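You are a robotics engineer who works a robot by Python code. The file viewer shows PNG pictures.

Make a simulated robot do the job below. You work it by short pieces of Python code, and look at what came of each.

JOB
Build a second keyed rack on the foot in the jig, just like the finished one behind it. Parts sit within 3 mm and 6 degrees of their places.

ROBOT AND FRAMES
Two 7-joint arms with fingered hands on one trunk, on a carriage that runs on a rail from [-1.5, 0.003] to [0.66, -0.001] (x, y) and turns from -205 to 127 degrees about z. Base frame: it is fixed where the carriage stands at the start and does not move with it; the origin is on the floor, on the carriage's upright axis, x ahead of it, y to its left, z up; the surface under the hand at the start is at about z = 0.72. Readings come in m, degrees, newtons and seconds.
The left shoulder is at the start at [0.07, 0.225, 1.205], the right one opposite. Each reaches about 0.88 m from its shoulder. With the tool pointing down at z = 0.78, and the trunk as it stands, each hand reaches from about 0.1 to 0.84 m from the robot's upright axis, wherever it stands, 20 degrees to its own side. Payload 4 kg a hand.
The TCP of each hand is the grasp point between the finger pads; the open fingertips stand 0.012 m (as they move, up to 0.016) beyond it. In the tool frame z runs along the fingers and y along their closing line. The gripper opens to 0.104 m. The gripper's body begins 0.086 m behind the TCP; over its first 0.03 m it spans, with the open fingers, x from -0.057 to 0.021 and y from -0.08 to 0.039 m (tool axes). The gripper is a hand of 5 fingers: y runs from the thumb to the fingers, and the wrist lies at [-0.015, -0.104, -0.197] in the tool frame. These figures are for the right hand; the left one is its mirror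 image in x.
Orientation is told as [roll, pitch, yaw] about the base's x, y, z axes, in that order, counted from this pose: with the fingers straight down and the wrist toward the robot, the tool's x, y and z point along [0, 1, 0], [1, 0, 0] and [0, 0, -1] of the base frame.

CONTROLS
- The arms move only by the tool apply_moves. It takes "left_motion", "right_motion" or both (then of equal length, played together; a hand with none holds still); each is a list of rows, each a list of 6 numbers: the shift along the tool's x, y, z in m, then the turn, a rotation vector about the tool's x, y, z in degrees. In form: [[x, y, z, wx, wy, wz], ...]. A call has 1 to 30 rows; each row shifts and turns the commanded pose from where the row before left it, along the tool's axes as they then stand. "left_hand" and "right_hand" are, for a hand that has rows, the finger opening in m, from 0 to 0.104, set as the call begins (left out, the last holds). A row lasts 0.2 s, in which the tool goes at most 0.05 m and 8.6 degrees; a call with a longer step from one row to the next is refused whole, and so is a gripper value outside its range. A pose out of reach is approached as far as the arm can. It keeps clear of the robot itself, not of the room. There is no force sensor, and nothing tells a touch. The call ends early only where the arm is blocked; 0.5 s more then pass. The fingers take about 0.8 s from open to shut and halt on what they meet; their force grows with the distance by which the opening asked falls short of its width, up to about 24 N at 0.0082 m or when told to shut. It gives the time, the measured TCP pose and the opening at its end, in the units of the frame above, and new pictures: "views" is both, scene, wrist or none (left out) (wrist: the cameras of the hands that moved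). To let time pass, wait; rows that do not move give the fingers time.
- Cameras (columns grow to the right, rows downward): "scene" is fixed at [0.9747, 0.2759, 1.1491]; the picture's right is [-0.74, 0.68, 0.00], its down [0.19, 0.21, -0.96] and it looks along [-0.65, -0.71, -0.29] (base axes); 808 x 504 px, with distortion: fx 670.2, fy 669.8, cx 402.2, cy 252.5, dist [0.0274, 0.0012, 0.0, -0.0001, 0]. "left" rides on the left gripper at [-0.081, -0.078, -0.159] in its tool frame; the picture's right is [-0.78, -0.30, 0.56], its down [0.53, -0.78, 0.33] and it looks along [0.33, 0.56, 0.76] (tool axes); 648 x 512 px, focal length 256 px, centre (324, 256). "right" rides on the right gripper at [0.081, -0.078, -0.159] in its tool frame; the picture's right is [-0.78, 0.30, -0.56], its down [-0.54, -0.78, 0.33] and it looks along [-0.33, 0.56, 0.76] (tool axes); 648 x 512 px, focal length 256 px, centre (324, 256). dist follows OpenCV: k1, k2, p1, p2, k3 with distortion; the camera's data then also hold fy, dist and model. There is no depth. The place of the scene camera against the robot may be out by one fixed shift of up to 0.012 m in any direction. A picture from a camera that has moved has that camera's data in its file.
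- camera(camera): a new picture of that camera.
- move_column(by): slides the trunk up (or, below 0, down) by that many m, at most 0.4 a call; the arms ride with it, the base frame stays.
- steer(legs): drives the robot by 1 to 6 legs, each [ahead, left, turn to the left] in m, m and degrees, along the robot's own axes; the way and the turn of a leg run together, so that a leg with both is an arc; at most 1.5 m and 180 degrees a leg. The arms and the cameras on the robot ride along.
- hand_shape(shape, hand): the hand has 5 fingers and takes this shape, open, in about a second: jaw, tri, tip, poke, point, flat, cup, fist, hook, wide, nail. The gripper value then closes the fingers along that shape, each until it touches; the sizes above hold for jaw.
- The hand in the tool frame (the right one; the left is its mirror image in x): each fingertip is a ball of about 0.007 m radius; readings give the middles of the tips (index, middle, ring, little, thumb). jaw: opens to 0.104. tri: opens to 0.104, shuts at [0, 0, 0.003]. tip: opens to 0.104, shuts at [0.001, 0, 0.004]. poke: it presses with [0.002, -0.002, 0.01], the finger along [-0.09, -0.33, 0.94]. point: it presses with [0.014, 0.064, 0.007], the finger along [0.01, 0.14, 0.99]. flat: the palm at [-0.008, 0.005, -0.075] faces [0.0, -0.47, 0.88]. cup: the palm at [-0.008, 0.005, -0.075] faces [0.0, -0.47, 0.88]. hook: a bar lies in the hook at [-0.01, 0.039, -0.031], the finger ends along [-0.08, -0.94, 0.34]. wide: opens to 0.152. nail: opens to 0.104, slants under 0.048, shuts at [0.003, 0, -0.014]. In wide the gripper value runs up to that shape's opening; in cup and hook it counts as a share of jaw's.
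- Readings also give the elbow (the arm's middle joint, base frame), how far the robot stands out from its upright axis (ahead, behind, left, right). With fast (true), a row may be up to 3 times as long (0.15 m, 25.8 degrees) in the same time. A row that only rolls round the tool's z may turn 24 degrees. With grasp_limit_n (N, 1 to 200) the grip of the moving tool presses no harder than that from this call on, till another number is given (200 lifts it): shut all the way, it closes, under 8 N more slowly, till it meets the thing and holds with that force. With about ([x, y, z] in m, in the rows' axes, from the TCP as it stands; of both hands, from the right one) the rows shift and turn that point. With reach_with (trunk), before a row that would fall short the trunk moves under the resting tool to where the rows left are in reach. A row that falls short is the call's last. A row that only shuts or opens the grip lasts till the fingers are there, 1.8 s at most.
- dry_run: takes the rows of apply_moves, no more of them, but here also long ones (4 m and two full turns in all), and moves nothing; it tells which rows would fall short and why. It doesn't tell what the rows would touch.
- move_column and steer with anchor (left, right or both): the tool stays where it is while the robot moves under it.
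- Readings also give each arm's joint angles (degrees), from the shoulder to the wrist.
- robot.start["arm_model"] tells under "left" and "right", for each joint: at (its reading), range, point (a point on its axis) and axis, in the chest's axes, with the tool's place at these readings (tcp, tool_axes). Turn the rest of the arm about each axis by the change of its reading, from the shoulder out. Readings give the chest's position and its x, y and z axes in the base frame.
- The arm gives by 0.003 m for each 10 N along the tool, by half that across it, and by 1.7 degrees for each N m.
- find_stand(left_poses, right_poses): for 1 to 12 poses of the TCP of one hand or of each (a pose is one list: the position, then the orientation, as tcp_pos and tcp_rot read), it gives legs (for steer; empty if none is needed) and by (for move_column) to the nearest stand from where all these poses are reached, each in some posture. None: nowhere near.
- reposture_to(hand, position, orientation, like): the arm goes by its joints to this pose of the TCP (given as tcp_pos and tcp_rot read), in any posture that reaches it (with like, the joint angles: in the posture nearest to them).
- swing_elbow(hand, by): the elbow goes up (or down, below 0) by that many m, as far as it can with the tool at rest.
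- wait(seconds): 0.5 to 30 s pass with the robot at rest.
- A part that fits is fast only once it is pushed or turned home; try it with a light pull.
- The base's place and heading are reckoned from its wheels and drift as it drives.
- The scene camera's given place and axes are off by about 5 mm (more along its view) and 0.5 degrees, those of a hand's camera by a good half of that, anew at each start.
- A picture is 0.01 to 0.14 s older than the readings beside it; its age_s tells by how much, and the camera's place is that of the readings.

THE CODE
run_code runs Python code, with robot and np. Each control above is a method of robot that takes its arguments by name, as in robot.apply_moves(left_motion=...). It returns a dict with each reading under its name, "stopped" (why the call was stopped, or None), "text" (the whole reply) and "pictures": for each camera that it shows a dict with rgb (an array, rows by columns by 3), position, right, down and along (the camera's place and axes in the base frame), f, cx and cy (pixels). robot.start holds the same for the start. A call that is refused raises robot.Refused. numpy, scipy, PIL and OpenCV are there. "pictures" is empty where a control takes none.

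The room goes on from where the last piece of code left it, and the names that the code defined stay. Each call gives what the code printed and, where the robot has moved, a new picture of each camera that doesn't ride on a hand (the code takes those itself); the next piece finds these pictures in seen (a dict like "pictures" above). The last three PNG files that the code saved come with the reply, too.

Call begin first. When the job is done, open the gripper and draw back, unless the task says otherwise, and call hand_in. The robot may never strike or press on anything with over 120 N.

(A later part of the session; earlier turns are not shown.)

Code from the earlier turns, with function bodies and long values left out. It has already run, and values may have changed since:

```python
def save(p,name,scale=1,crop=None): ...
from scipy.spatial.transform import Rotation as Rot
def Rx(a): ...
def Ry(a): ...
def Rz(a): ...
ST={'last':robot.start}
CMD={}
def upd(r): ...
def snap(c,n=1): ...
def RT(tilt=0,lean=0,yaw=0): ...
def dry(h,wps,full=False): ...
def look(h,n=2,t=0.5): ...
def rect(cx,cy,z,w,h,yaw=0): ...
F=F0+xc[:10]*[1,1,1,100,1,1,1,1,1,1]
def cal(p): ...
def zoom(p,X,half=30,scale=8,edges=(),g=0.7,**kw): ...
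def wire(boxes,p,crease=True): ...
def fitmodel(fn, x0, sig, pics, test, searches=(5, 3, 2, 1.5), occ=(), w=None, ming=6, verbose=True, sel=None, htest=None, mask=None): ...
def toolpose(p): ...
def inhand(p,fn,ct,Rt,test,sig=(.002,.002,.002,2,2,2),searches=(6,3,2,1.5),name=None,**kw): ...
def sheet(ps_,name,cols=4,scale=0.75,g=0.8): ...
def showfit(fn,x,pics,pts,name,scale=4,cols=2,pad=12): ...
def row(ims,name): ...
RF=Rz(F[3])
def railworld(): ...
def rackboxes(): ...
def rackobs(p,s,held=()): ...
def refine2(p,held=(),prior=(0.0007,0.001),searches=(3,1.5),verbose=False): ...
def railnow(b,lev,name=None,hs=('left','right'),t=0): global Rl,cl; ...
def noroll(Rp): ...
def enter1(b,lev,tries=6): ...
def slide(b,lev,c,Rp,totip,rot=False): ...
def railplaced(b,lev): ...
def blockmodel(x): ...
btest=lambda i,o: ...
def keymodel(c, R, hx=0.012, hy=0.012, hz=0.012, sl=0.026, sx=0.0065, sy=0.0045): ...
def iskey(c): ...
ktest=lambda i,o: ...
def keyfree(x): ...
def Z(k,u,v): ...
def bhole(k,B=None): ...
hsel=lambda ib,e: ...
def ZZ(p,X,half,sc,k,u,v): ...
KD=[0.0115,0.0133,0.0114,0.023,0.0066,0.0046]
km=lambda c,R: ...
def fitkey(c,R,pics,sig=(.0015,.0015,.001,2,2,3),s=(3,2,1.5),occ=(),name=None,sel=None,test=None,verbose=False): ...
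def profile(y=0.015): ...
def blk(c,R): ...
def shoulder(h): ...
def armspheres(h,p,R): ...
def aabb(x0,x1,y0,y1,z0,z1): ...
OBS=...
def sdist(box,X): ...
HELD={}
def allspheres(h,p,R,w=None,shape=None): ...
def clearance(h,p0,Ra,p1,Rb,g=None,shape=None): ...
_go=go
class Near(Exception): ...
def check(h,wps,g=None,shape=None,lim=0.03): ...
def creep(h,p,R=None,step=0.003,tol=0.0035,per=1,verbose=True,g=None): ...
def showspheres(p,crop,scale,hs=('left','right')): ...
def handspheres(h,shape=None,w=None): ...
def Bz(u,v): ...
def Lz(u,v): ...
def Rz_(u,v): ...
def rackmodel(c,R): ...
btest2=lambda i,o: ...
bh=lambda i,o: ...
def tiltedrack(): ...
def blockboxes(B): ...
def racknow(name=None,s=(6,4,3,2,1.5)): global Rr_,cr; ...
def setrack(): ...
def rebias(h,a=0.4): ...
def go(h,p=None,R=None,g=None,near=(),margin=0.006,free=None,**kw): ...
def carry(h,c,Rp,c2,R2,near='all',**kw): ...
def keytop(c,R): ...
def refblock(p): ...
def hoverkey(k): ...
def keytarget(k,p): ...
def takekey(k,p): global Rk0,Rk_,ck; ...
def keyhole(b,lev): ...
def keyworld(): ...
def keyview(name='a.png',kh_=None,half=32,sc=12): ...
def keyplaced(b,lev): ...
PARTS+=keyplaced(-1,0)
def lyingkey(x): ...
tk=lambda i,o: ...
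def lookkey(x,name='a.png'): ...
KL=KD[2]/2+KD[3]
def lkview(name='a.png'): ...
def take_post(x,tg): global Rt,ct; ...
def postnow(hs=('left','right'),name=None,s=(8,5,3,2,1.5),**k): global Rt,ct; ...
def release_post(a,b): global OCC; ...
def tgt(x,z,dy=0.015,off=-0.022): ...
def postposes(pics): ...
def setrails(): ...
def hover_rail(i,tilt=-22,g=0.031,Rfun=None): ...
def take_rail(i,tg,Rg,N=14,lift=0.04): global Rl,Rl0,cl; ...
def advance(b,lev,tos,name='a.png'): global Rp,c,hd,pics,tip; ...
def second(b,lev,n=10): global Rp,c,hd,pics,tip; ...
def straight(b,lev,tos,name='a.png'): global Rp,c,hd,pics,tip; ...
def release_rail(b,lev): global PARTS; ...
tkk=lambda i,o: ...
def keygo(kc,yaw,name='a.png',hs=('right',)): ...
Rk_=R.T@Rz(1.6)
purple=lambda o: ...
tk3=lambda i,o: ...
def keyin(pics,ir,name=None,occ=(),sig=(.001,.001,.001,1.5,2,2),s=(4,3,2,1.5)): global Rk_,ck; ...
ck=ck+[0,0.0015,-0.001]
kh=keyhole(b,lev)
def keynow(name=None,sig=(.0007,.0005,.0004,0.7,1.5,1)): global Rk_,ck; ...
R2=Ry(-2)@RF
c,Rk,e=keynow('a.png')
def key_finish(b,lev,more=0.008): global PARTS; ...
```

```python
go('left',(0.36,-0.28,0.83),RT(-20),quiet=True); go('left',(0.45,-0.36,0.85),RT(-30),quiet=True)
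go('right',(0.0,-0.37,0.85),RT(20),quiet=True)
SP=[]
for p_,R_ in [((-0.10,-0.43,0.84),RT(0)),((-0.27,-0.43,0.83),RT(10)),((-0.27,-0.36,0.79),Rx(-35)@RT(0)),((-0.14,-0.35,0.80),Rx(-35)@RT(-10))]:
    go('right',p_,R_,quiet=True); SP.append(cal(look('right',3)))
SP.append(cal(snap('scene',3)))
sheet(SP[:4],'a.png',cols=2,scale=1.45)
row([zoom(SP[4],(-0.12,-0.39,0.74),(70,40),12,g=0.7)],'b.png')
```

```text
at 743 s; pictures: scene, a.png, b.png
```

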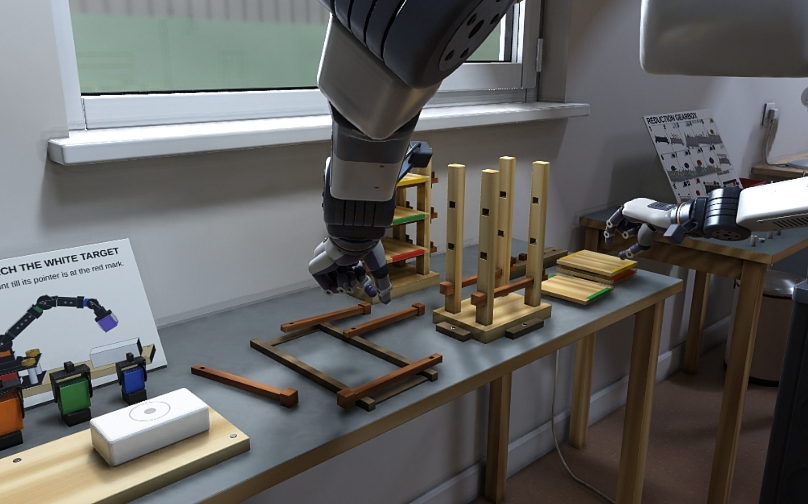

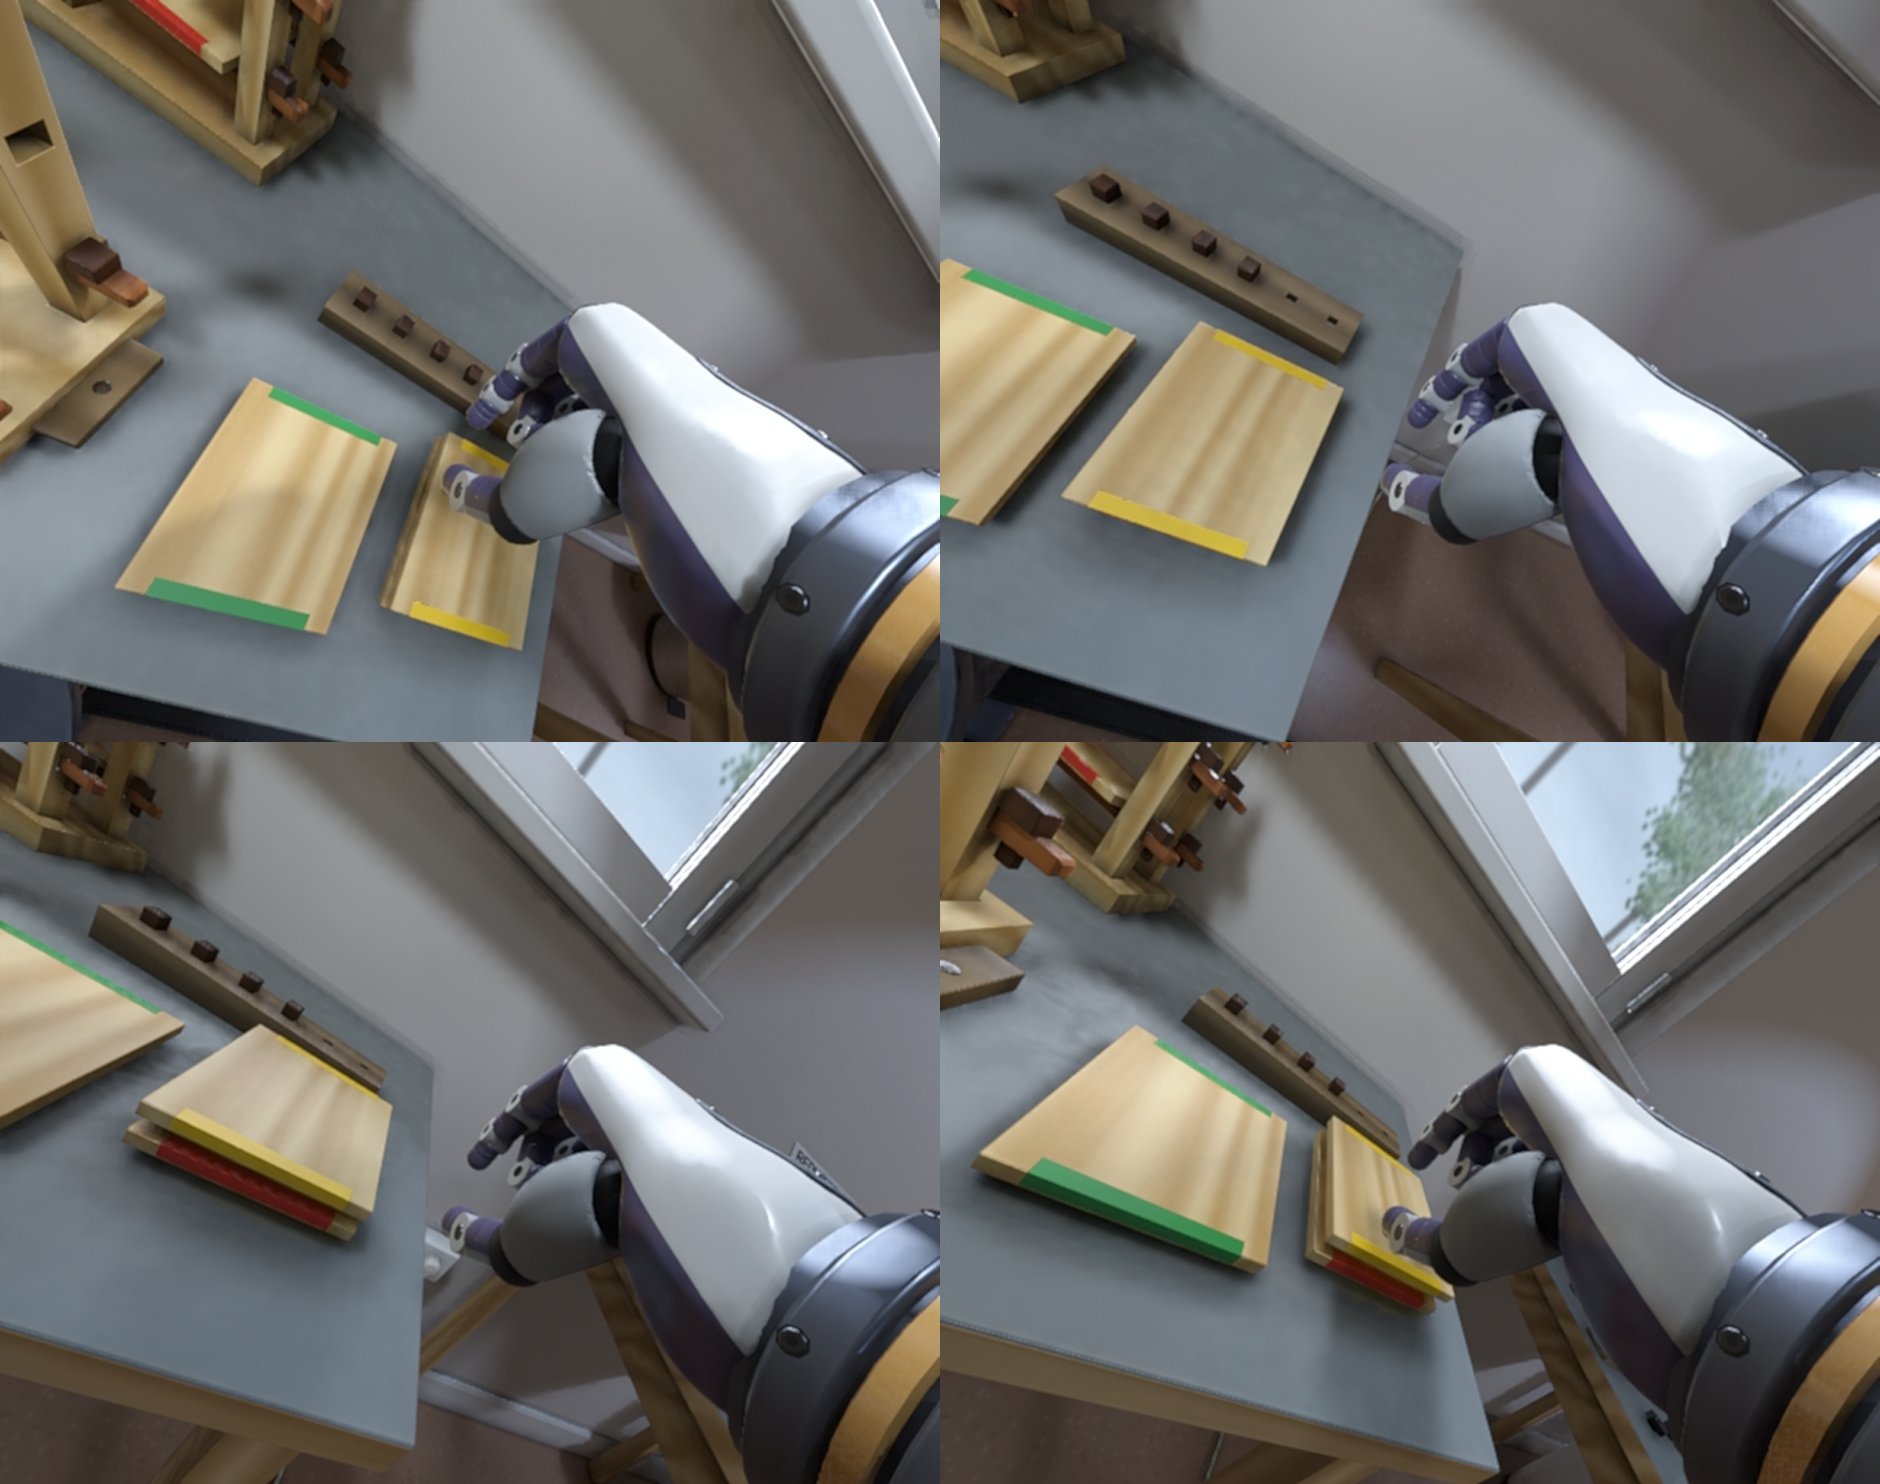

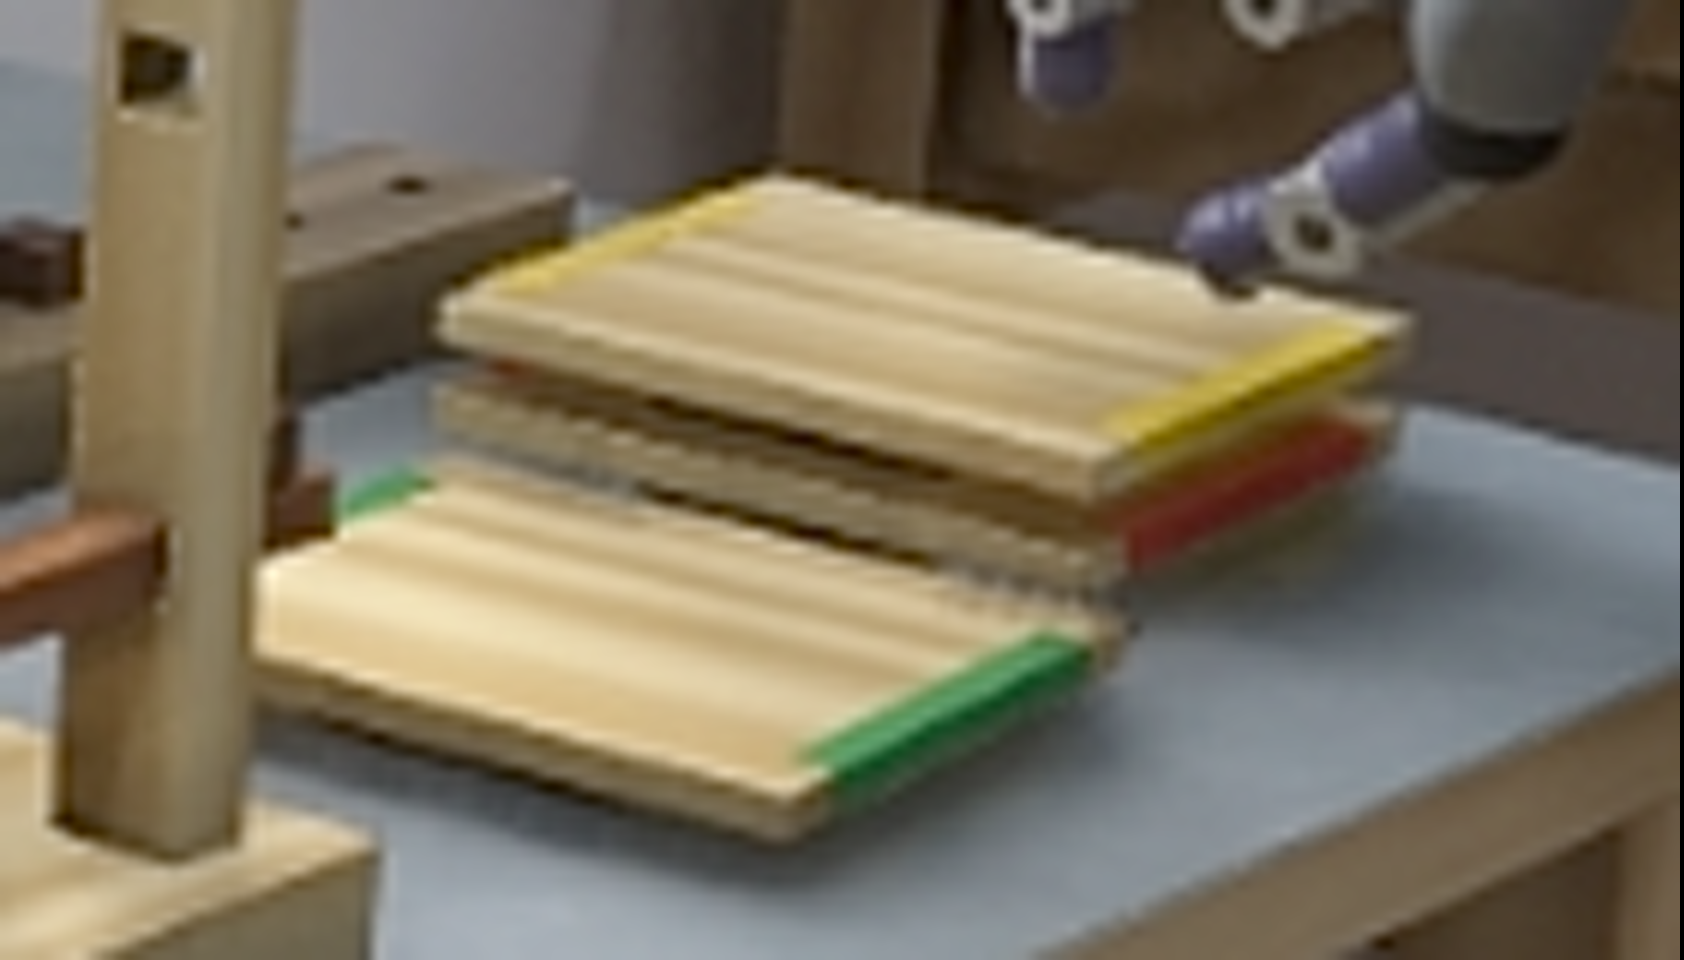

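```python
def shelfbox(c,R,W=0.104,L=0.12,T=0.008): return [(c,R,np.array([W,L,T])/2)],[]
def shelfflat(x): return shelfbox(np.array([x[0],x[1],x[2]-x[6]/2]),Rz(x[3]),*x[4:7])
def shc(c): 
    c=np.asarray(c,float); return (c[0]>c[2]*1.25+4) or (c[1]>c[2]*1.2+4 and c[1]>c[0]*1.25)
stest=lambda i,o: shc(i) and not shc(o)
SH={}
xg,pts=fitmodel(shelfflat,[-0.048,-0.385,0.737,4,0.104,0.12,0.008],[.005,.005,.003,3,.004,.004,.002],SP,stest,searches=(10,6,3,2,1.5),ming=3)
showfit(shelfflat,xg,SP,pts,'a.png',2,3)
xy,pts=fitmodel(shelfflat,[-0.185,-0.41,0.755,0]+list(xg[4:]),[.008,.008,.003,4,0,0,0],SP,stest,searches=(12,8,4,2,1.5),ming=3)
showfit(shelfflat,xy,SP,pts,'b.png',2,3)
```

```text
fit [-0.0476 -0.3861  0.7372  3.9225  0.1041  0.1204  0.0103] 
  sd [0.     0.     0.0001 0.0418 0.0001 0.0001 0.0001] n [225, 115, 110, 179, 29] med 0.24
fit [-0.1808 -0.4142  0.7548  2.1595  0.1041  0.1204  0.0103] 
  sd [0.0001 0.0001 0.0001 0.0679 0.     0.     0.    ] n [74, 171, 34, 8, 5] med 0.25
at 743 s; pictures: a.png, b.png
```

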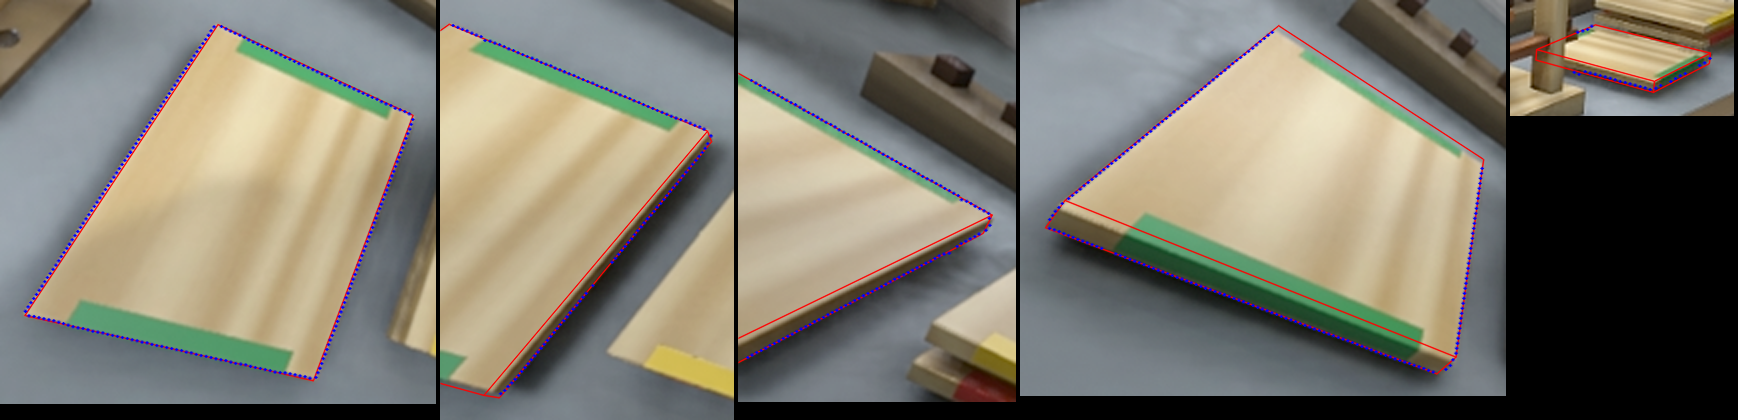

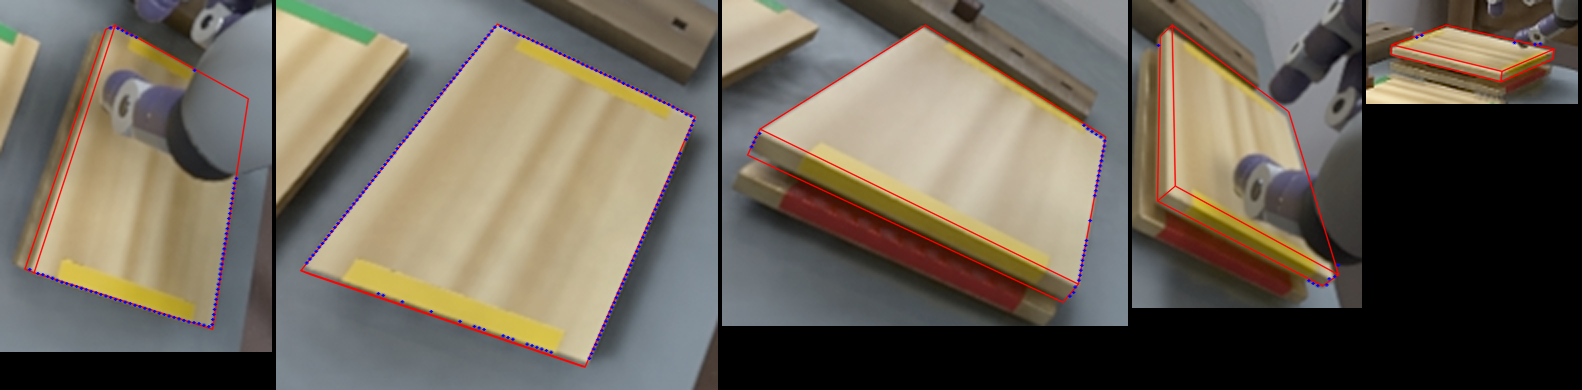

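```python
SD=[0.104,0.12,0.008,0.040,0.008]
def shelfm(c,R,W=None,L=None,T=None,bw=None,bd=None):
    if W is None: W,L,T,bw,bd=SD
    ex=[]; P=lambda x,y,z=T/2: c+R@np.array([x,y,z])
    for s in (1,-1):
        inner=P(0,s*(L/2-bd/2)); n=R[:,2]
        ex.append((P(-bw,s*(L/2-bd)),P(bw,s*(L/2-bd)),inner,n))
        for a in (1,-1):
            ex.append((P(a*bw,s*(L/2-bd)),P(a*bw,s*L/2),inner,n))
            ex.append((P(a*bw,s*L/2),P(a*bw,s*L/2,-T/2),P(0,s*L/2,0),s*R[:,1]))
    return [(c,R,np.array([W,L,T])/2)],ex
def shelfflat(x): return shelfm(np.array([x[0],x[1],x[2]-x[6]/2]),Rz(x[3]),*x[4:9])
def chroma(c): c=np.asarray(c,float)+4; return c/c.sum()
BT={'g':lambda i,o: chroma(i)[1]>chroma(o)[1]+0.04 and o[0]>o[2]+8,
    'y':lambda i,o: chroma(i)[2]<chroma(o)[2]-0.035 and o[0]>o[2]+8,
    'r':lambda i,o: chroma(i)[0]>chroma(o)[0]+0.06 and o[0]>o[2]+8}
xg,pts=fitmodel(shelfflat,list(xg[:4])+SD,[.002,.002,.002,1,.002,.002,.001,.002,.002],SP,stest,searches=(3,3,2,1.5),ming=3,htest=BT['g'])
showfit(shelfflat,xg,SP,pts,'a.png',2,3)
xy,pts=fitmodel(shelfflat,list(xy[:4])+list(xg[4:]),[.003,.003,.003,2,0,0,0,0,0],SP,stest,searches=(3,3,2,1.5),ming=3,htest=BT['y'])
showfit(shelfflat,xy,SP,pts,'b.png',2,3)
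go('right',(-0.18,-0.41,0.86),RT(0),quiet=True)
upd(robot.hand_shape(shape='wide',hand='right'))
for g in (0.152,0.140,0.132,0.12,0.11):
    r=_go('right',g=g,hold=4,quiet=True,grasp_limit_n=12); print(g,r['right_grip_width'],r['right_fingertips'])
```

```text
fit [-0.0476 -0.3862  0.7371  3.9411  0.1042  0.1206  0.0101  0.0396  0.0078] 
  sd [0.     0.     0.0001 0.0342 0.0001 0.0001 0.0001 0.0001 0.0001] n [371, 201, 190, 204, 52] med 0.23
fit [-0.1807 -0.4144  0.7537  2.1591  0.1042  0.1206  0.0101  0.0396  0.0078] 
  sd [0.0001 0.     0.0001 0.0562 0.     0.     0.     0.     0.    ] n [153, 274, 177, 38, 11] med 0.36
0.152 0.1521 [[0.0058, 0.0822, -0.0148], [-0.0112, 0.0832, -0.0132], [-0.0279, 0.0834, -0.0168], [-0.0462, 0.0772, -0.0382], [0.0, -0.0846, -0.0158]]
0.14 0.1403 [[0.0053, 0.0756, -0.0097], [-0.0117, 0.0769, -0.0082], [-0.0274, 0.0776, -0.0124], [-0.0437, 0.0734, -0.0332], [0.0004, -0.0783, -0.0086]]
0.132 0.131 [[0.0063, 0.0732, -0.0065], [-0.0119, 0.0727, -0.0057], [-0.027, 0.0735, -0.009], [-0.0425, 0.0701, -0.0298], [0.0001, -0.0727, -0.0053]]
0.12 0.1185 [[0.0053, 0.067, -0.0018], [-0.0109, 0.0668, -0.0009], [-0.0265, 0.0684, -0.0049], [-0.0429, 0.0643, -0.0242], [0.0002, -0.068, -0.0033]]
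0.11 0.1132 [[0.0066, 0.0608, 0.001], [-0.011, 0.062, 0.0019], [-0.027, 0.0627, -0.0012], [-0.0424, 0.0583, -0.0198], [-0.0004, -0.062, 0.0]]
at 754 s; pictures: scene, a.png, b.png
```

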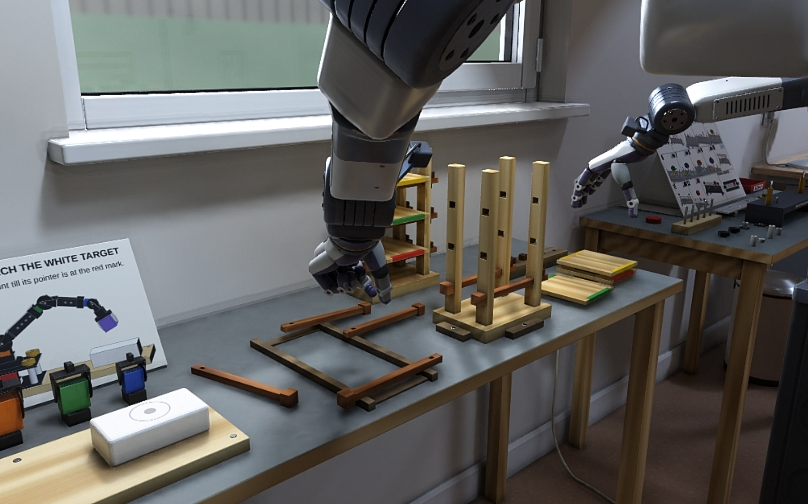

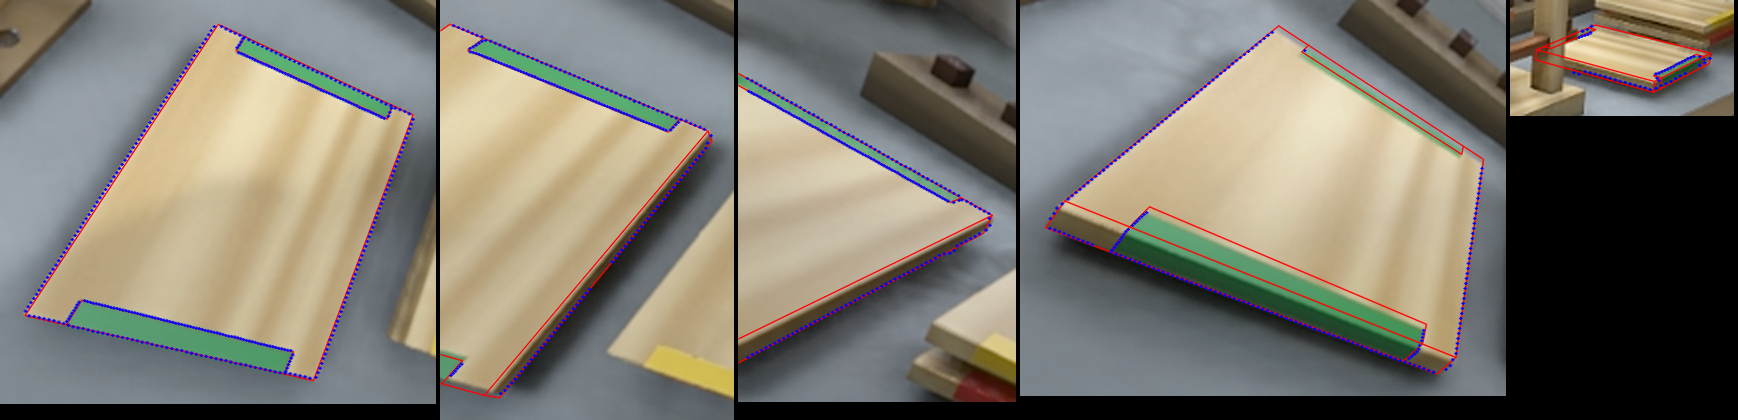

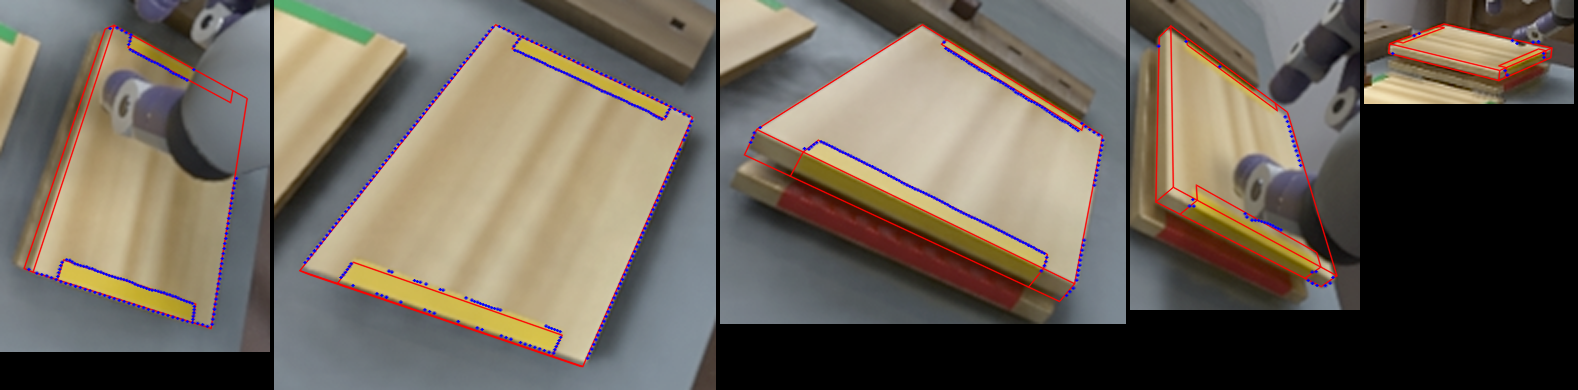

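```python
SD=[0.1041,0.1204,0.0082,0.0397,0.008]
SH={'g':np.array([-0.0476,-0.3862,0.7365,3.94]),'y':np.array([-0.1807,-0.4144,0.753,2.16]),'r':np.array([-0.178,-0.414,0.7365,2.0])}
def setshelves(): OBS['shelves']=[(np.array([x[0],x[1],x[2]-0.008]),Rz(x[3]),np.array([0.052,0.06,0.008])) for x in SH.values()]
setshelves(); DX=0.016
def shelftg(x,dz=0): return np.array([x[0],x[1],x[2]-0.0068+dz])+Rz(x[3])@np.array([DX,0.0,0]),RT(0,0,x[3])
def fitshelf(x,col,pics,s=(6,3,2,1.5),sig=(.003,.003,.0005,2)):
    x2,pts=fitmodel(shelfflat,list(x[:4])+SD,list(sig)+[0]*5,pics,stest,searches=s,ming=3,htest=BT[col],verbose=False)
    print(col,np.round(x2[:4],4),[len(q) for q in pts]); return x2[:4],pts
def hover_shelf(col):
    x=SH[col]; go('right',*shelftg(x,0.07),g=0.136,quiet=True)
    p=cal(look('right')); x1,pts=fitshelf(x,col,[p],s=(10,6,3,2,1.5))
    go('right',*shelftg(x1,0.022),step=0.015,quiet=True)
    p=cal(look('right')); x2,pts=fitshelf(x1,col,[p]); SH[col]=x2; setshelves()
    row([zoom(p,x2[:3],(200,170),3,wire(shelfflat(list(x2)+SD)[0],p),pts=pts[0],g=0.7)],'a.png')
    tg,Rg=shelftg(x2); e=toolpose(p)[0]-CMD['right'][0]; print('cam-cmd',np.round(e*1000,1),ST['last']['right_fingertips']); tg=tg-0.5*e
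    check('right',[(tg,Rg)]); dry('right',[(tg,Rg)])
    return tg,Rg,len(pts[0])>120 and np.abs(x2[:2]-x1[:2]).max()<0.003
tg,Rg,good=hover_shelf('y'); print(good)
```

```text
y [-0.1774 -0.4137  0.753   2.2367] [187]
y [-0.1759 -0.4142  0.7522  1.9093] [161]
cam-cmd [-0.1 -0.3 -0. ] [[0.0064, 0.0737, -0.0087], [-0.0115, 0.0754, -0.0063], [-0.027, 0.0756, -0.0101], [-0.0431, 0.0701, -0.0287], [-0.0002, -0.0761, -0.0085]]
[-0.16  -0.414  0.745] {'table': (np.float64(24.0), 1.0, 0), 'block': (np.float64(16.7), 1.0, 6), 'shelves': (np.float64(7.6), 1.0, 5)}
every row is in reach
True
at 757 s; pictures: scene, a.png
```

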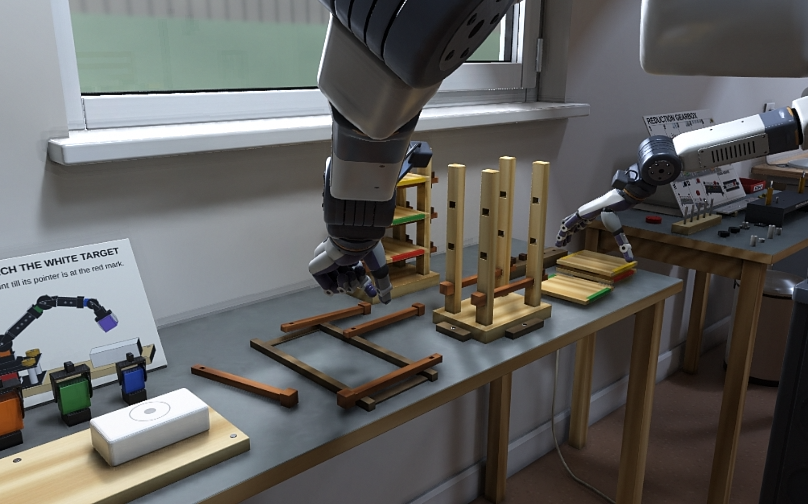

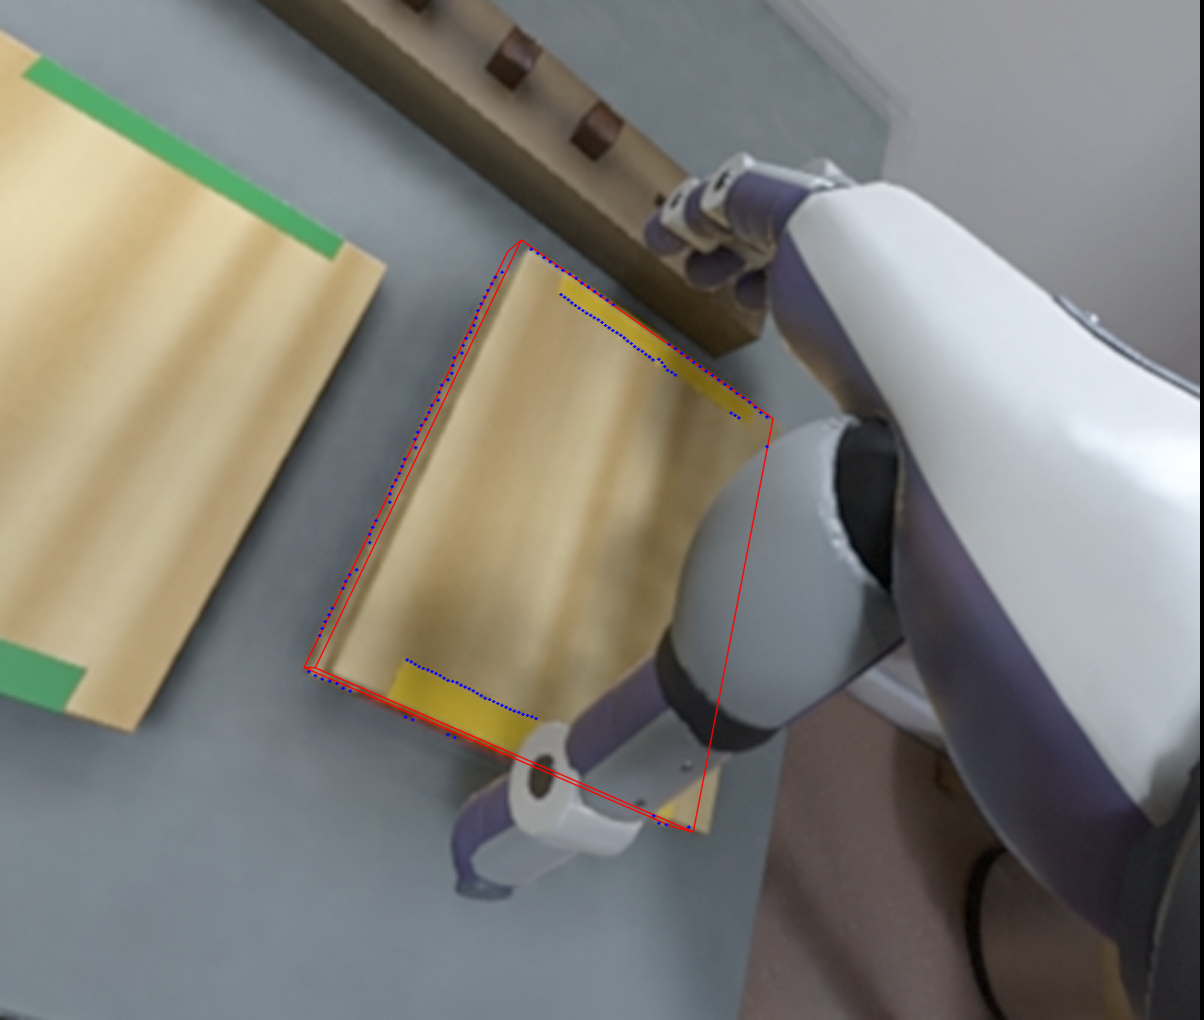

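```python
SH['y']=np.array([-0.1807,-0.4143,0.7527,2.16]); tg,Rg=shelftg(SH['y'])
def take_shelf(col,tg,Rg,N=10):
    global cs,Rs,Rs0
    _go('right',np.array([tg[0],tg[1],CMD['right'][0][2]]),Rg,quiet=True)
    if not creep('right',tg,Rg,step=0.004,tol=0.003): return False
    r=_go('right',g=0.09,hold=6,grasp_limit_n=N); print(r['right_fingertips'])
    p=cal(look('right')); x=SH.pop(col); setshelves()
    t,R=toolpose(p); cs=R.T@(np.array([x[0],x[1],x[2]-SD[2]/2])-t); Rs=R.T@Rz(x[3]); Rs0=Rs.copy(); print('in hand',np.round(cs*1000,1))
    if not 0.11<r['right_grip_width']<0.125: return False
    _go('right',tg+[0,0,0.012],step=0.004,quiet=True); _go('right',tg+[0,0,0.04],step=0.008)
    HELD['right']=np.array([list(cs+Rs@np.array([a,b_,-0.004]))+[0.008] for a in (-0.044,0,0.044) for b_ in np.linspace(-0.052,0.052,7)])
    return True
def shelfin(col,name='a.png',s=(8,4,2,1.5)):
    global cs,Rs
    p=cal(look('right')); cs,Rs=inhand(p,shelfm,cs,Rs,stest,sig=(.002,.002,.0015,2,2,2),searches=s,name=name,htest=BT[col],ming=3,verbose=False)
    print('in hand',np.round(cs*1000,1),np.round(Rot.from_matrix(Rs0.T@Rs).as_rotvec(degrees=True),2),ST['last']['right_grip_width'],ST['last']['right_fingertips']); return p
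ok=take_shelf('y',tg,Rg); print(ok)
if ok: p=shelfin('y')
```

```text
creep ok cmd [-0.1647 -0.4137  0.7459] meas [-0.1661 -0.4127  0.7455] [-0.1, 0.1, -88.0] lag mm [-0.   0.1  0.1  0.9 -0.9 -0.4]
right at [-0.1663 -0.4131  0.7473] [0.1, -0.3, -87.8] err mm [-1.6  0.6  1.4] deg [-0.3 -0.1  0. ] w 0.1127
[[0.0053, 0.0667, 0.0], [-0.0112, 0.0653, 0.0022], [-0.0261, 0.065, -0.0033], [-0.0426, 0.054, -0.0181], [0.0004, -0.0656, -0.0028]]
in hand [-14.1   0.6  -1.5]
right at [-0.1668 -0.4142  0.7857] [-0.1, -0.1, -87.9] err mm [-2.1 -0.5 -0.2] deg [-0.1  0.1 -0.1] w 0.1121
True
in hand [-14.   -0.8  -1.3] [ 1.48  0.51 -0.26] 0.1121 [[0.0053, 0.0667, 0.0], [-0.0112, 0.0653, 0.0022], [-0.0269, 0.0646, -0.0024], [-0.0426, 0.054, -0.0181], [0.0004, -0.0656, -0.0028]]
at 766 s; pictures: scene, a.png
```

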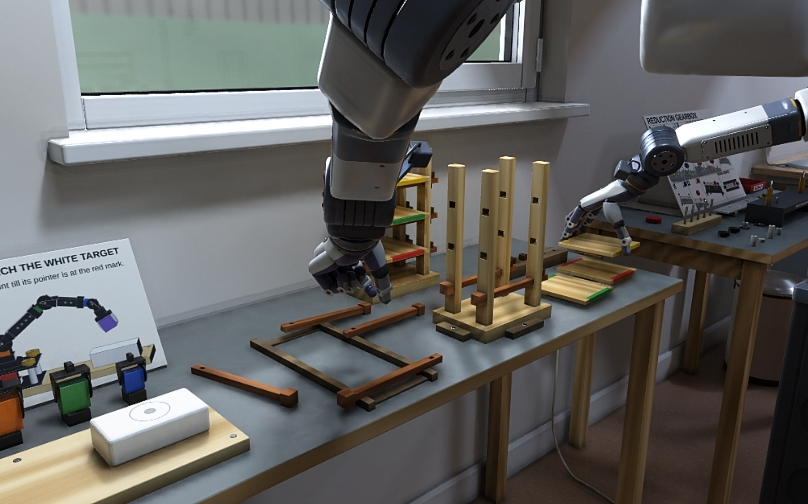

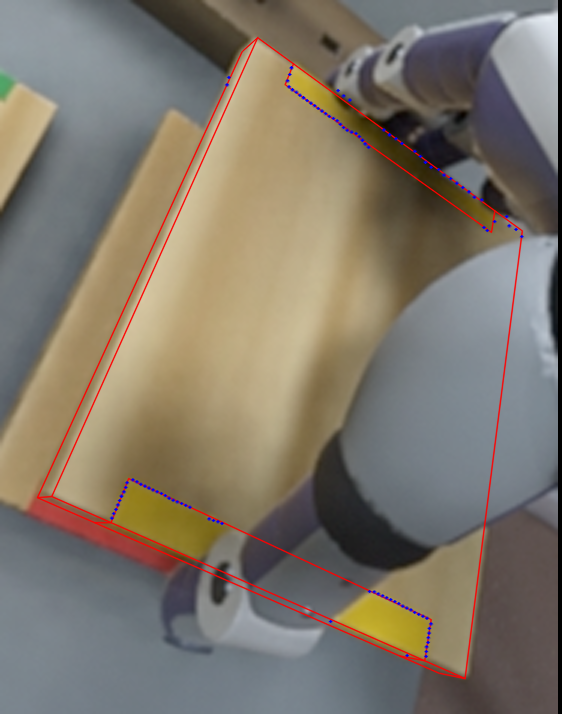

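```python
go('right',(-0.12,-0.33,0.88),RT(0),quiet=True,step=0.025); go('right',(-0.02,-0.25,0.90),RT(55),quiet=True,astep=5,step=0.025)
wl=[((0.40,-0.26,0.85),RT(-30)),((0.24,-0.22,0.84),RT(-40,0,-50))]; check('left',wl); r=dry('left',wl)
if 'every row' in r['text']:
    for p_,R_ in wl: go('left',p_,R_,quiet=True)
p=shelfin('y'); pl=cal(snap('left',3)); ps=cal(snap('scene',3)); t,R=toolpose(p); c,Rp=t+R@cs,R@Rs
row([zoom(pl,c,90,5,wire(shelfm(c,Rp)[0],pl)),zoom(ps,c,70,6,wire(shelfm(c,Rp)[0],ps))],'b.png')
```

```text
[ 0.4  -0.26  0.85] {}
[ 0.24 -0.22  0.84] {}
every row is in reach
in hand [-13.9  -1.3  -1.5] [ 2.18  1.36 -0.7 ] 0.1137 [[0.0055, 0.0652, -0.0002], [-0.0114, 0.0638, 0.0019], [-0.0278, 0.0648, -0.003], [-0.0426, 0.054, -0.0181], [-0.0003, -0.0658, -0.0021]]
at 775 s; pictures: scene, a.png, b.png
```

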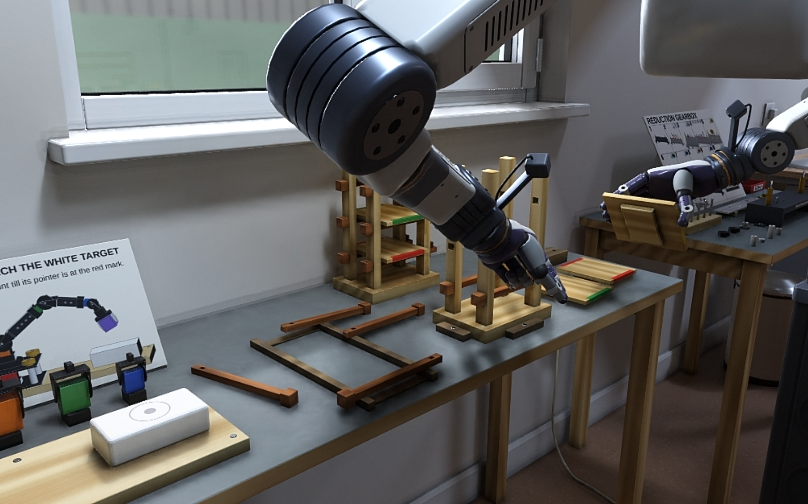

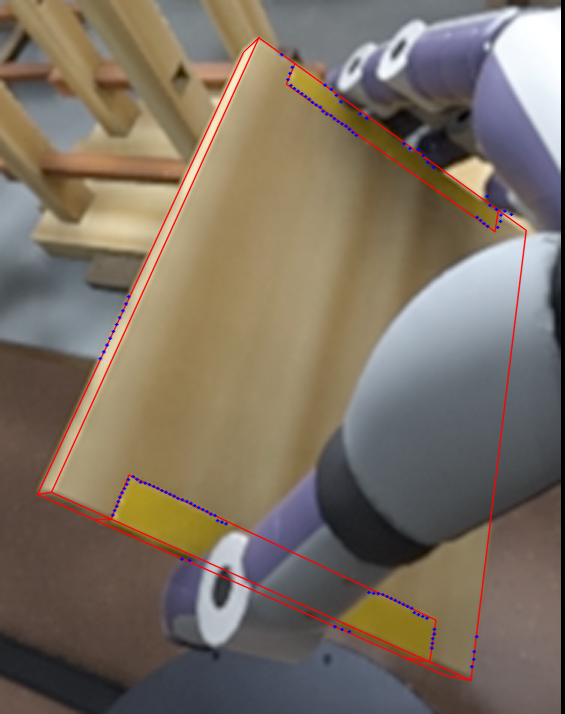

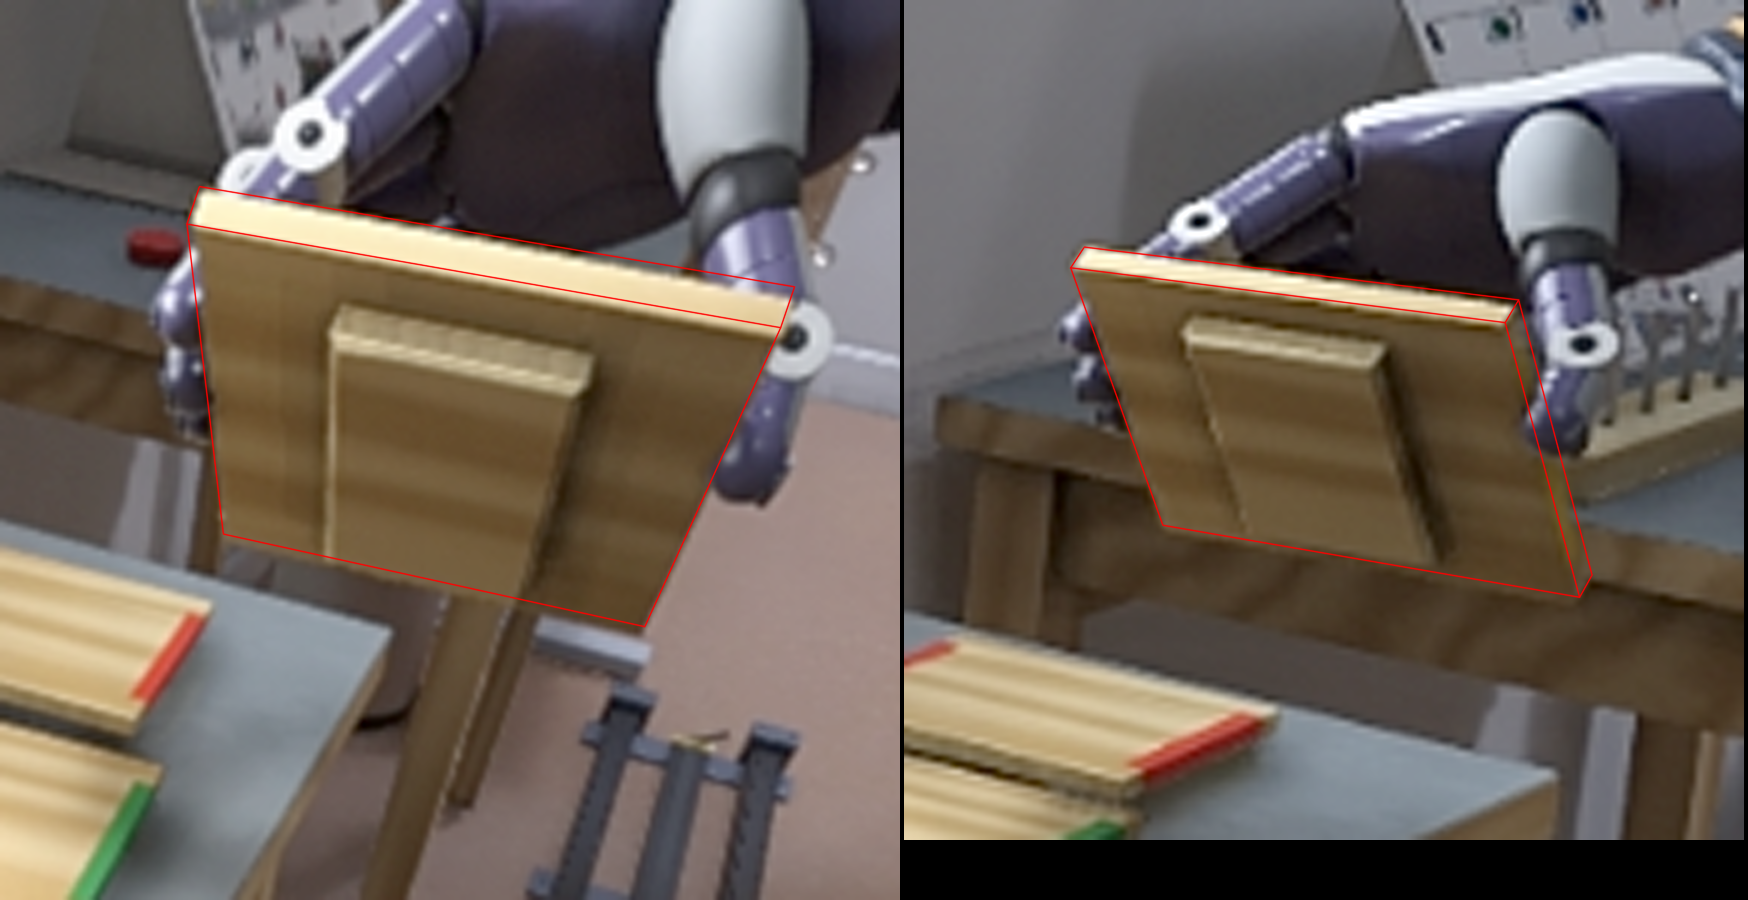

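```python
go('left',(0.40,-0.26,0.85),RT(-30),quiet=True)
go('right',(-0.12,-0.33,0.88),RT(0),quiet=True,astep=5,step=0.025)
p=shelfin('y')
def shelfworld():
    p,R=CMD['right']; return p+R@cs,R@Rs
def shelfpose(c2,R2):
    R=R2@Rs.T; return c2-R@cs,R
ypl=np.array([-0.13,-0.649,0.7365-SD[2]/2])
wps=[shelfpose(ypl+[0,0.1,0.085],np.eye(3)),shelfpose(ypl+[0,0,0.06],np.eye(3)),shelfpose(ypl+[0,0,0.006],np.eye(3))]
check('right',wps,g=0.132); r=dry('right',wps+[shelfpose(ypl-[0,0,0.003],np.eye(3))])
if 'every row' in r['text']:
    for p_,R_ in wps[:2]: go('right',p_,R_,quiet=True,step=0.025)
    p=shelfin('y'); t,R=toolpose(p); print(t+R@cs,t-CMD['right'][0]); save(p,'b.png',2)
```

```text
in hand [-13.9  -0.9  -1.9] [ 1.9   1.19 -0.45] 0.1141 [[0.0064, 0.0655, 0.0003], [-0.0107, 0.0647, 0.0022], [-0.0273, 0.0648, -0.0028], [-0.0426, 0.054, -0.0181], [-0.0001, -0.0647, -0.0019]]
[-0.116 -0.55   0.816] {}
[-0.116 -0.65   0.791] {'wall': (np.float64(9.3), 1.0, 6)}
[-0.116 -0.65   0.737] {'table': (np.float64(4.0), 1.0, 52), 'wall': (np.float64(9.3), 0.0, 6), 'block': (np.float64(5.9), 1.0, 21)}
every row is in reach
in hand [-13.9  -0.8  -1.3] [ 2.28  0.5  -0.62] 0.1139 [[0.0064, 0.0655, 0.0003], [-0.0107, 0.0647, 0.0022], [-0.0273, 0.0653, -0.0017], [-0.0426, 0.054, -0.0181], [-0.0001, -0.0647, -0.0019]]
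[-0.1308 -0.6474  0.7923] [-0.0007  0.0012  0.0005]
at 784 s; pictures: scene, a.png, b.png
```

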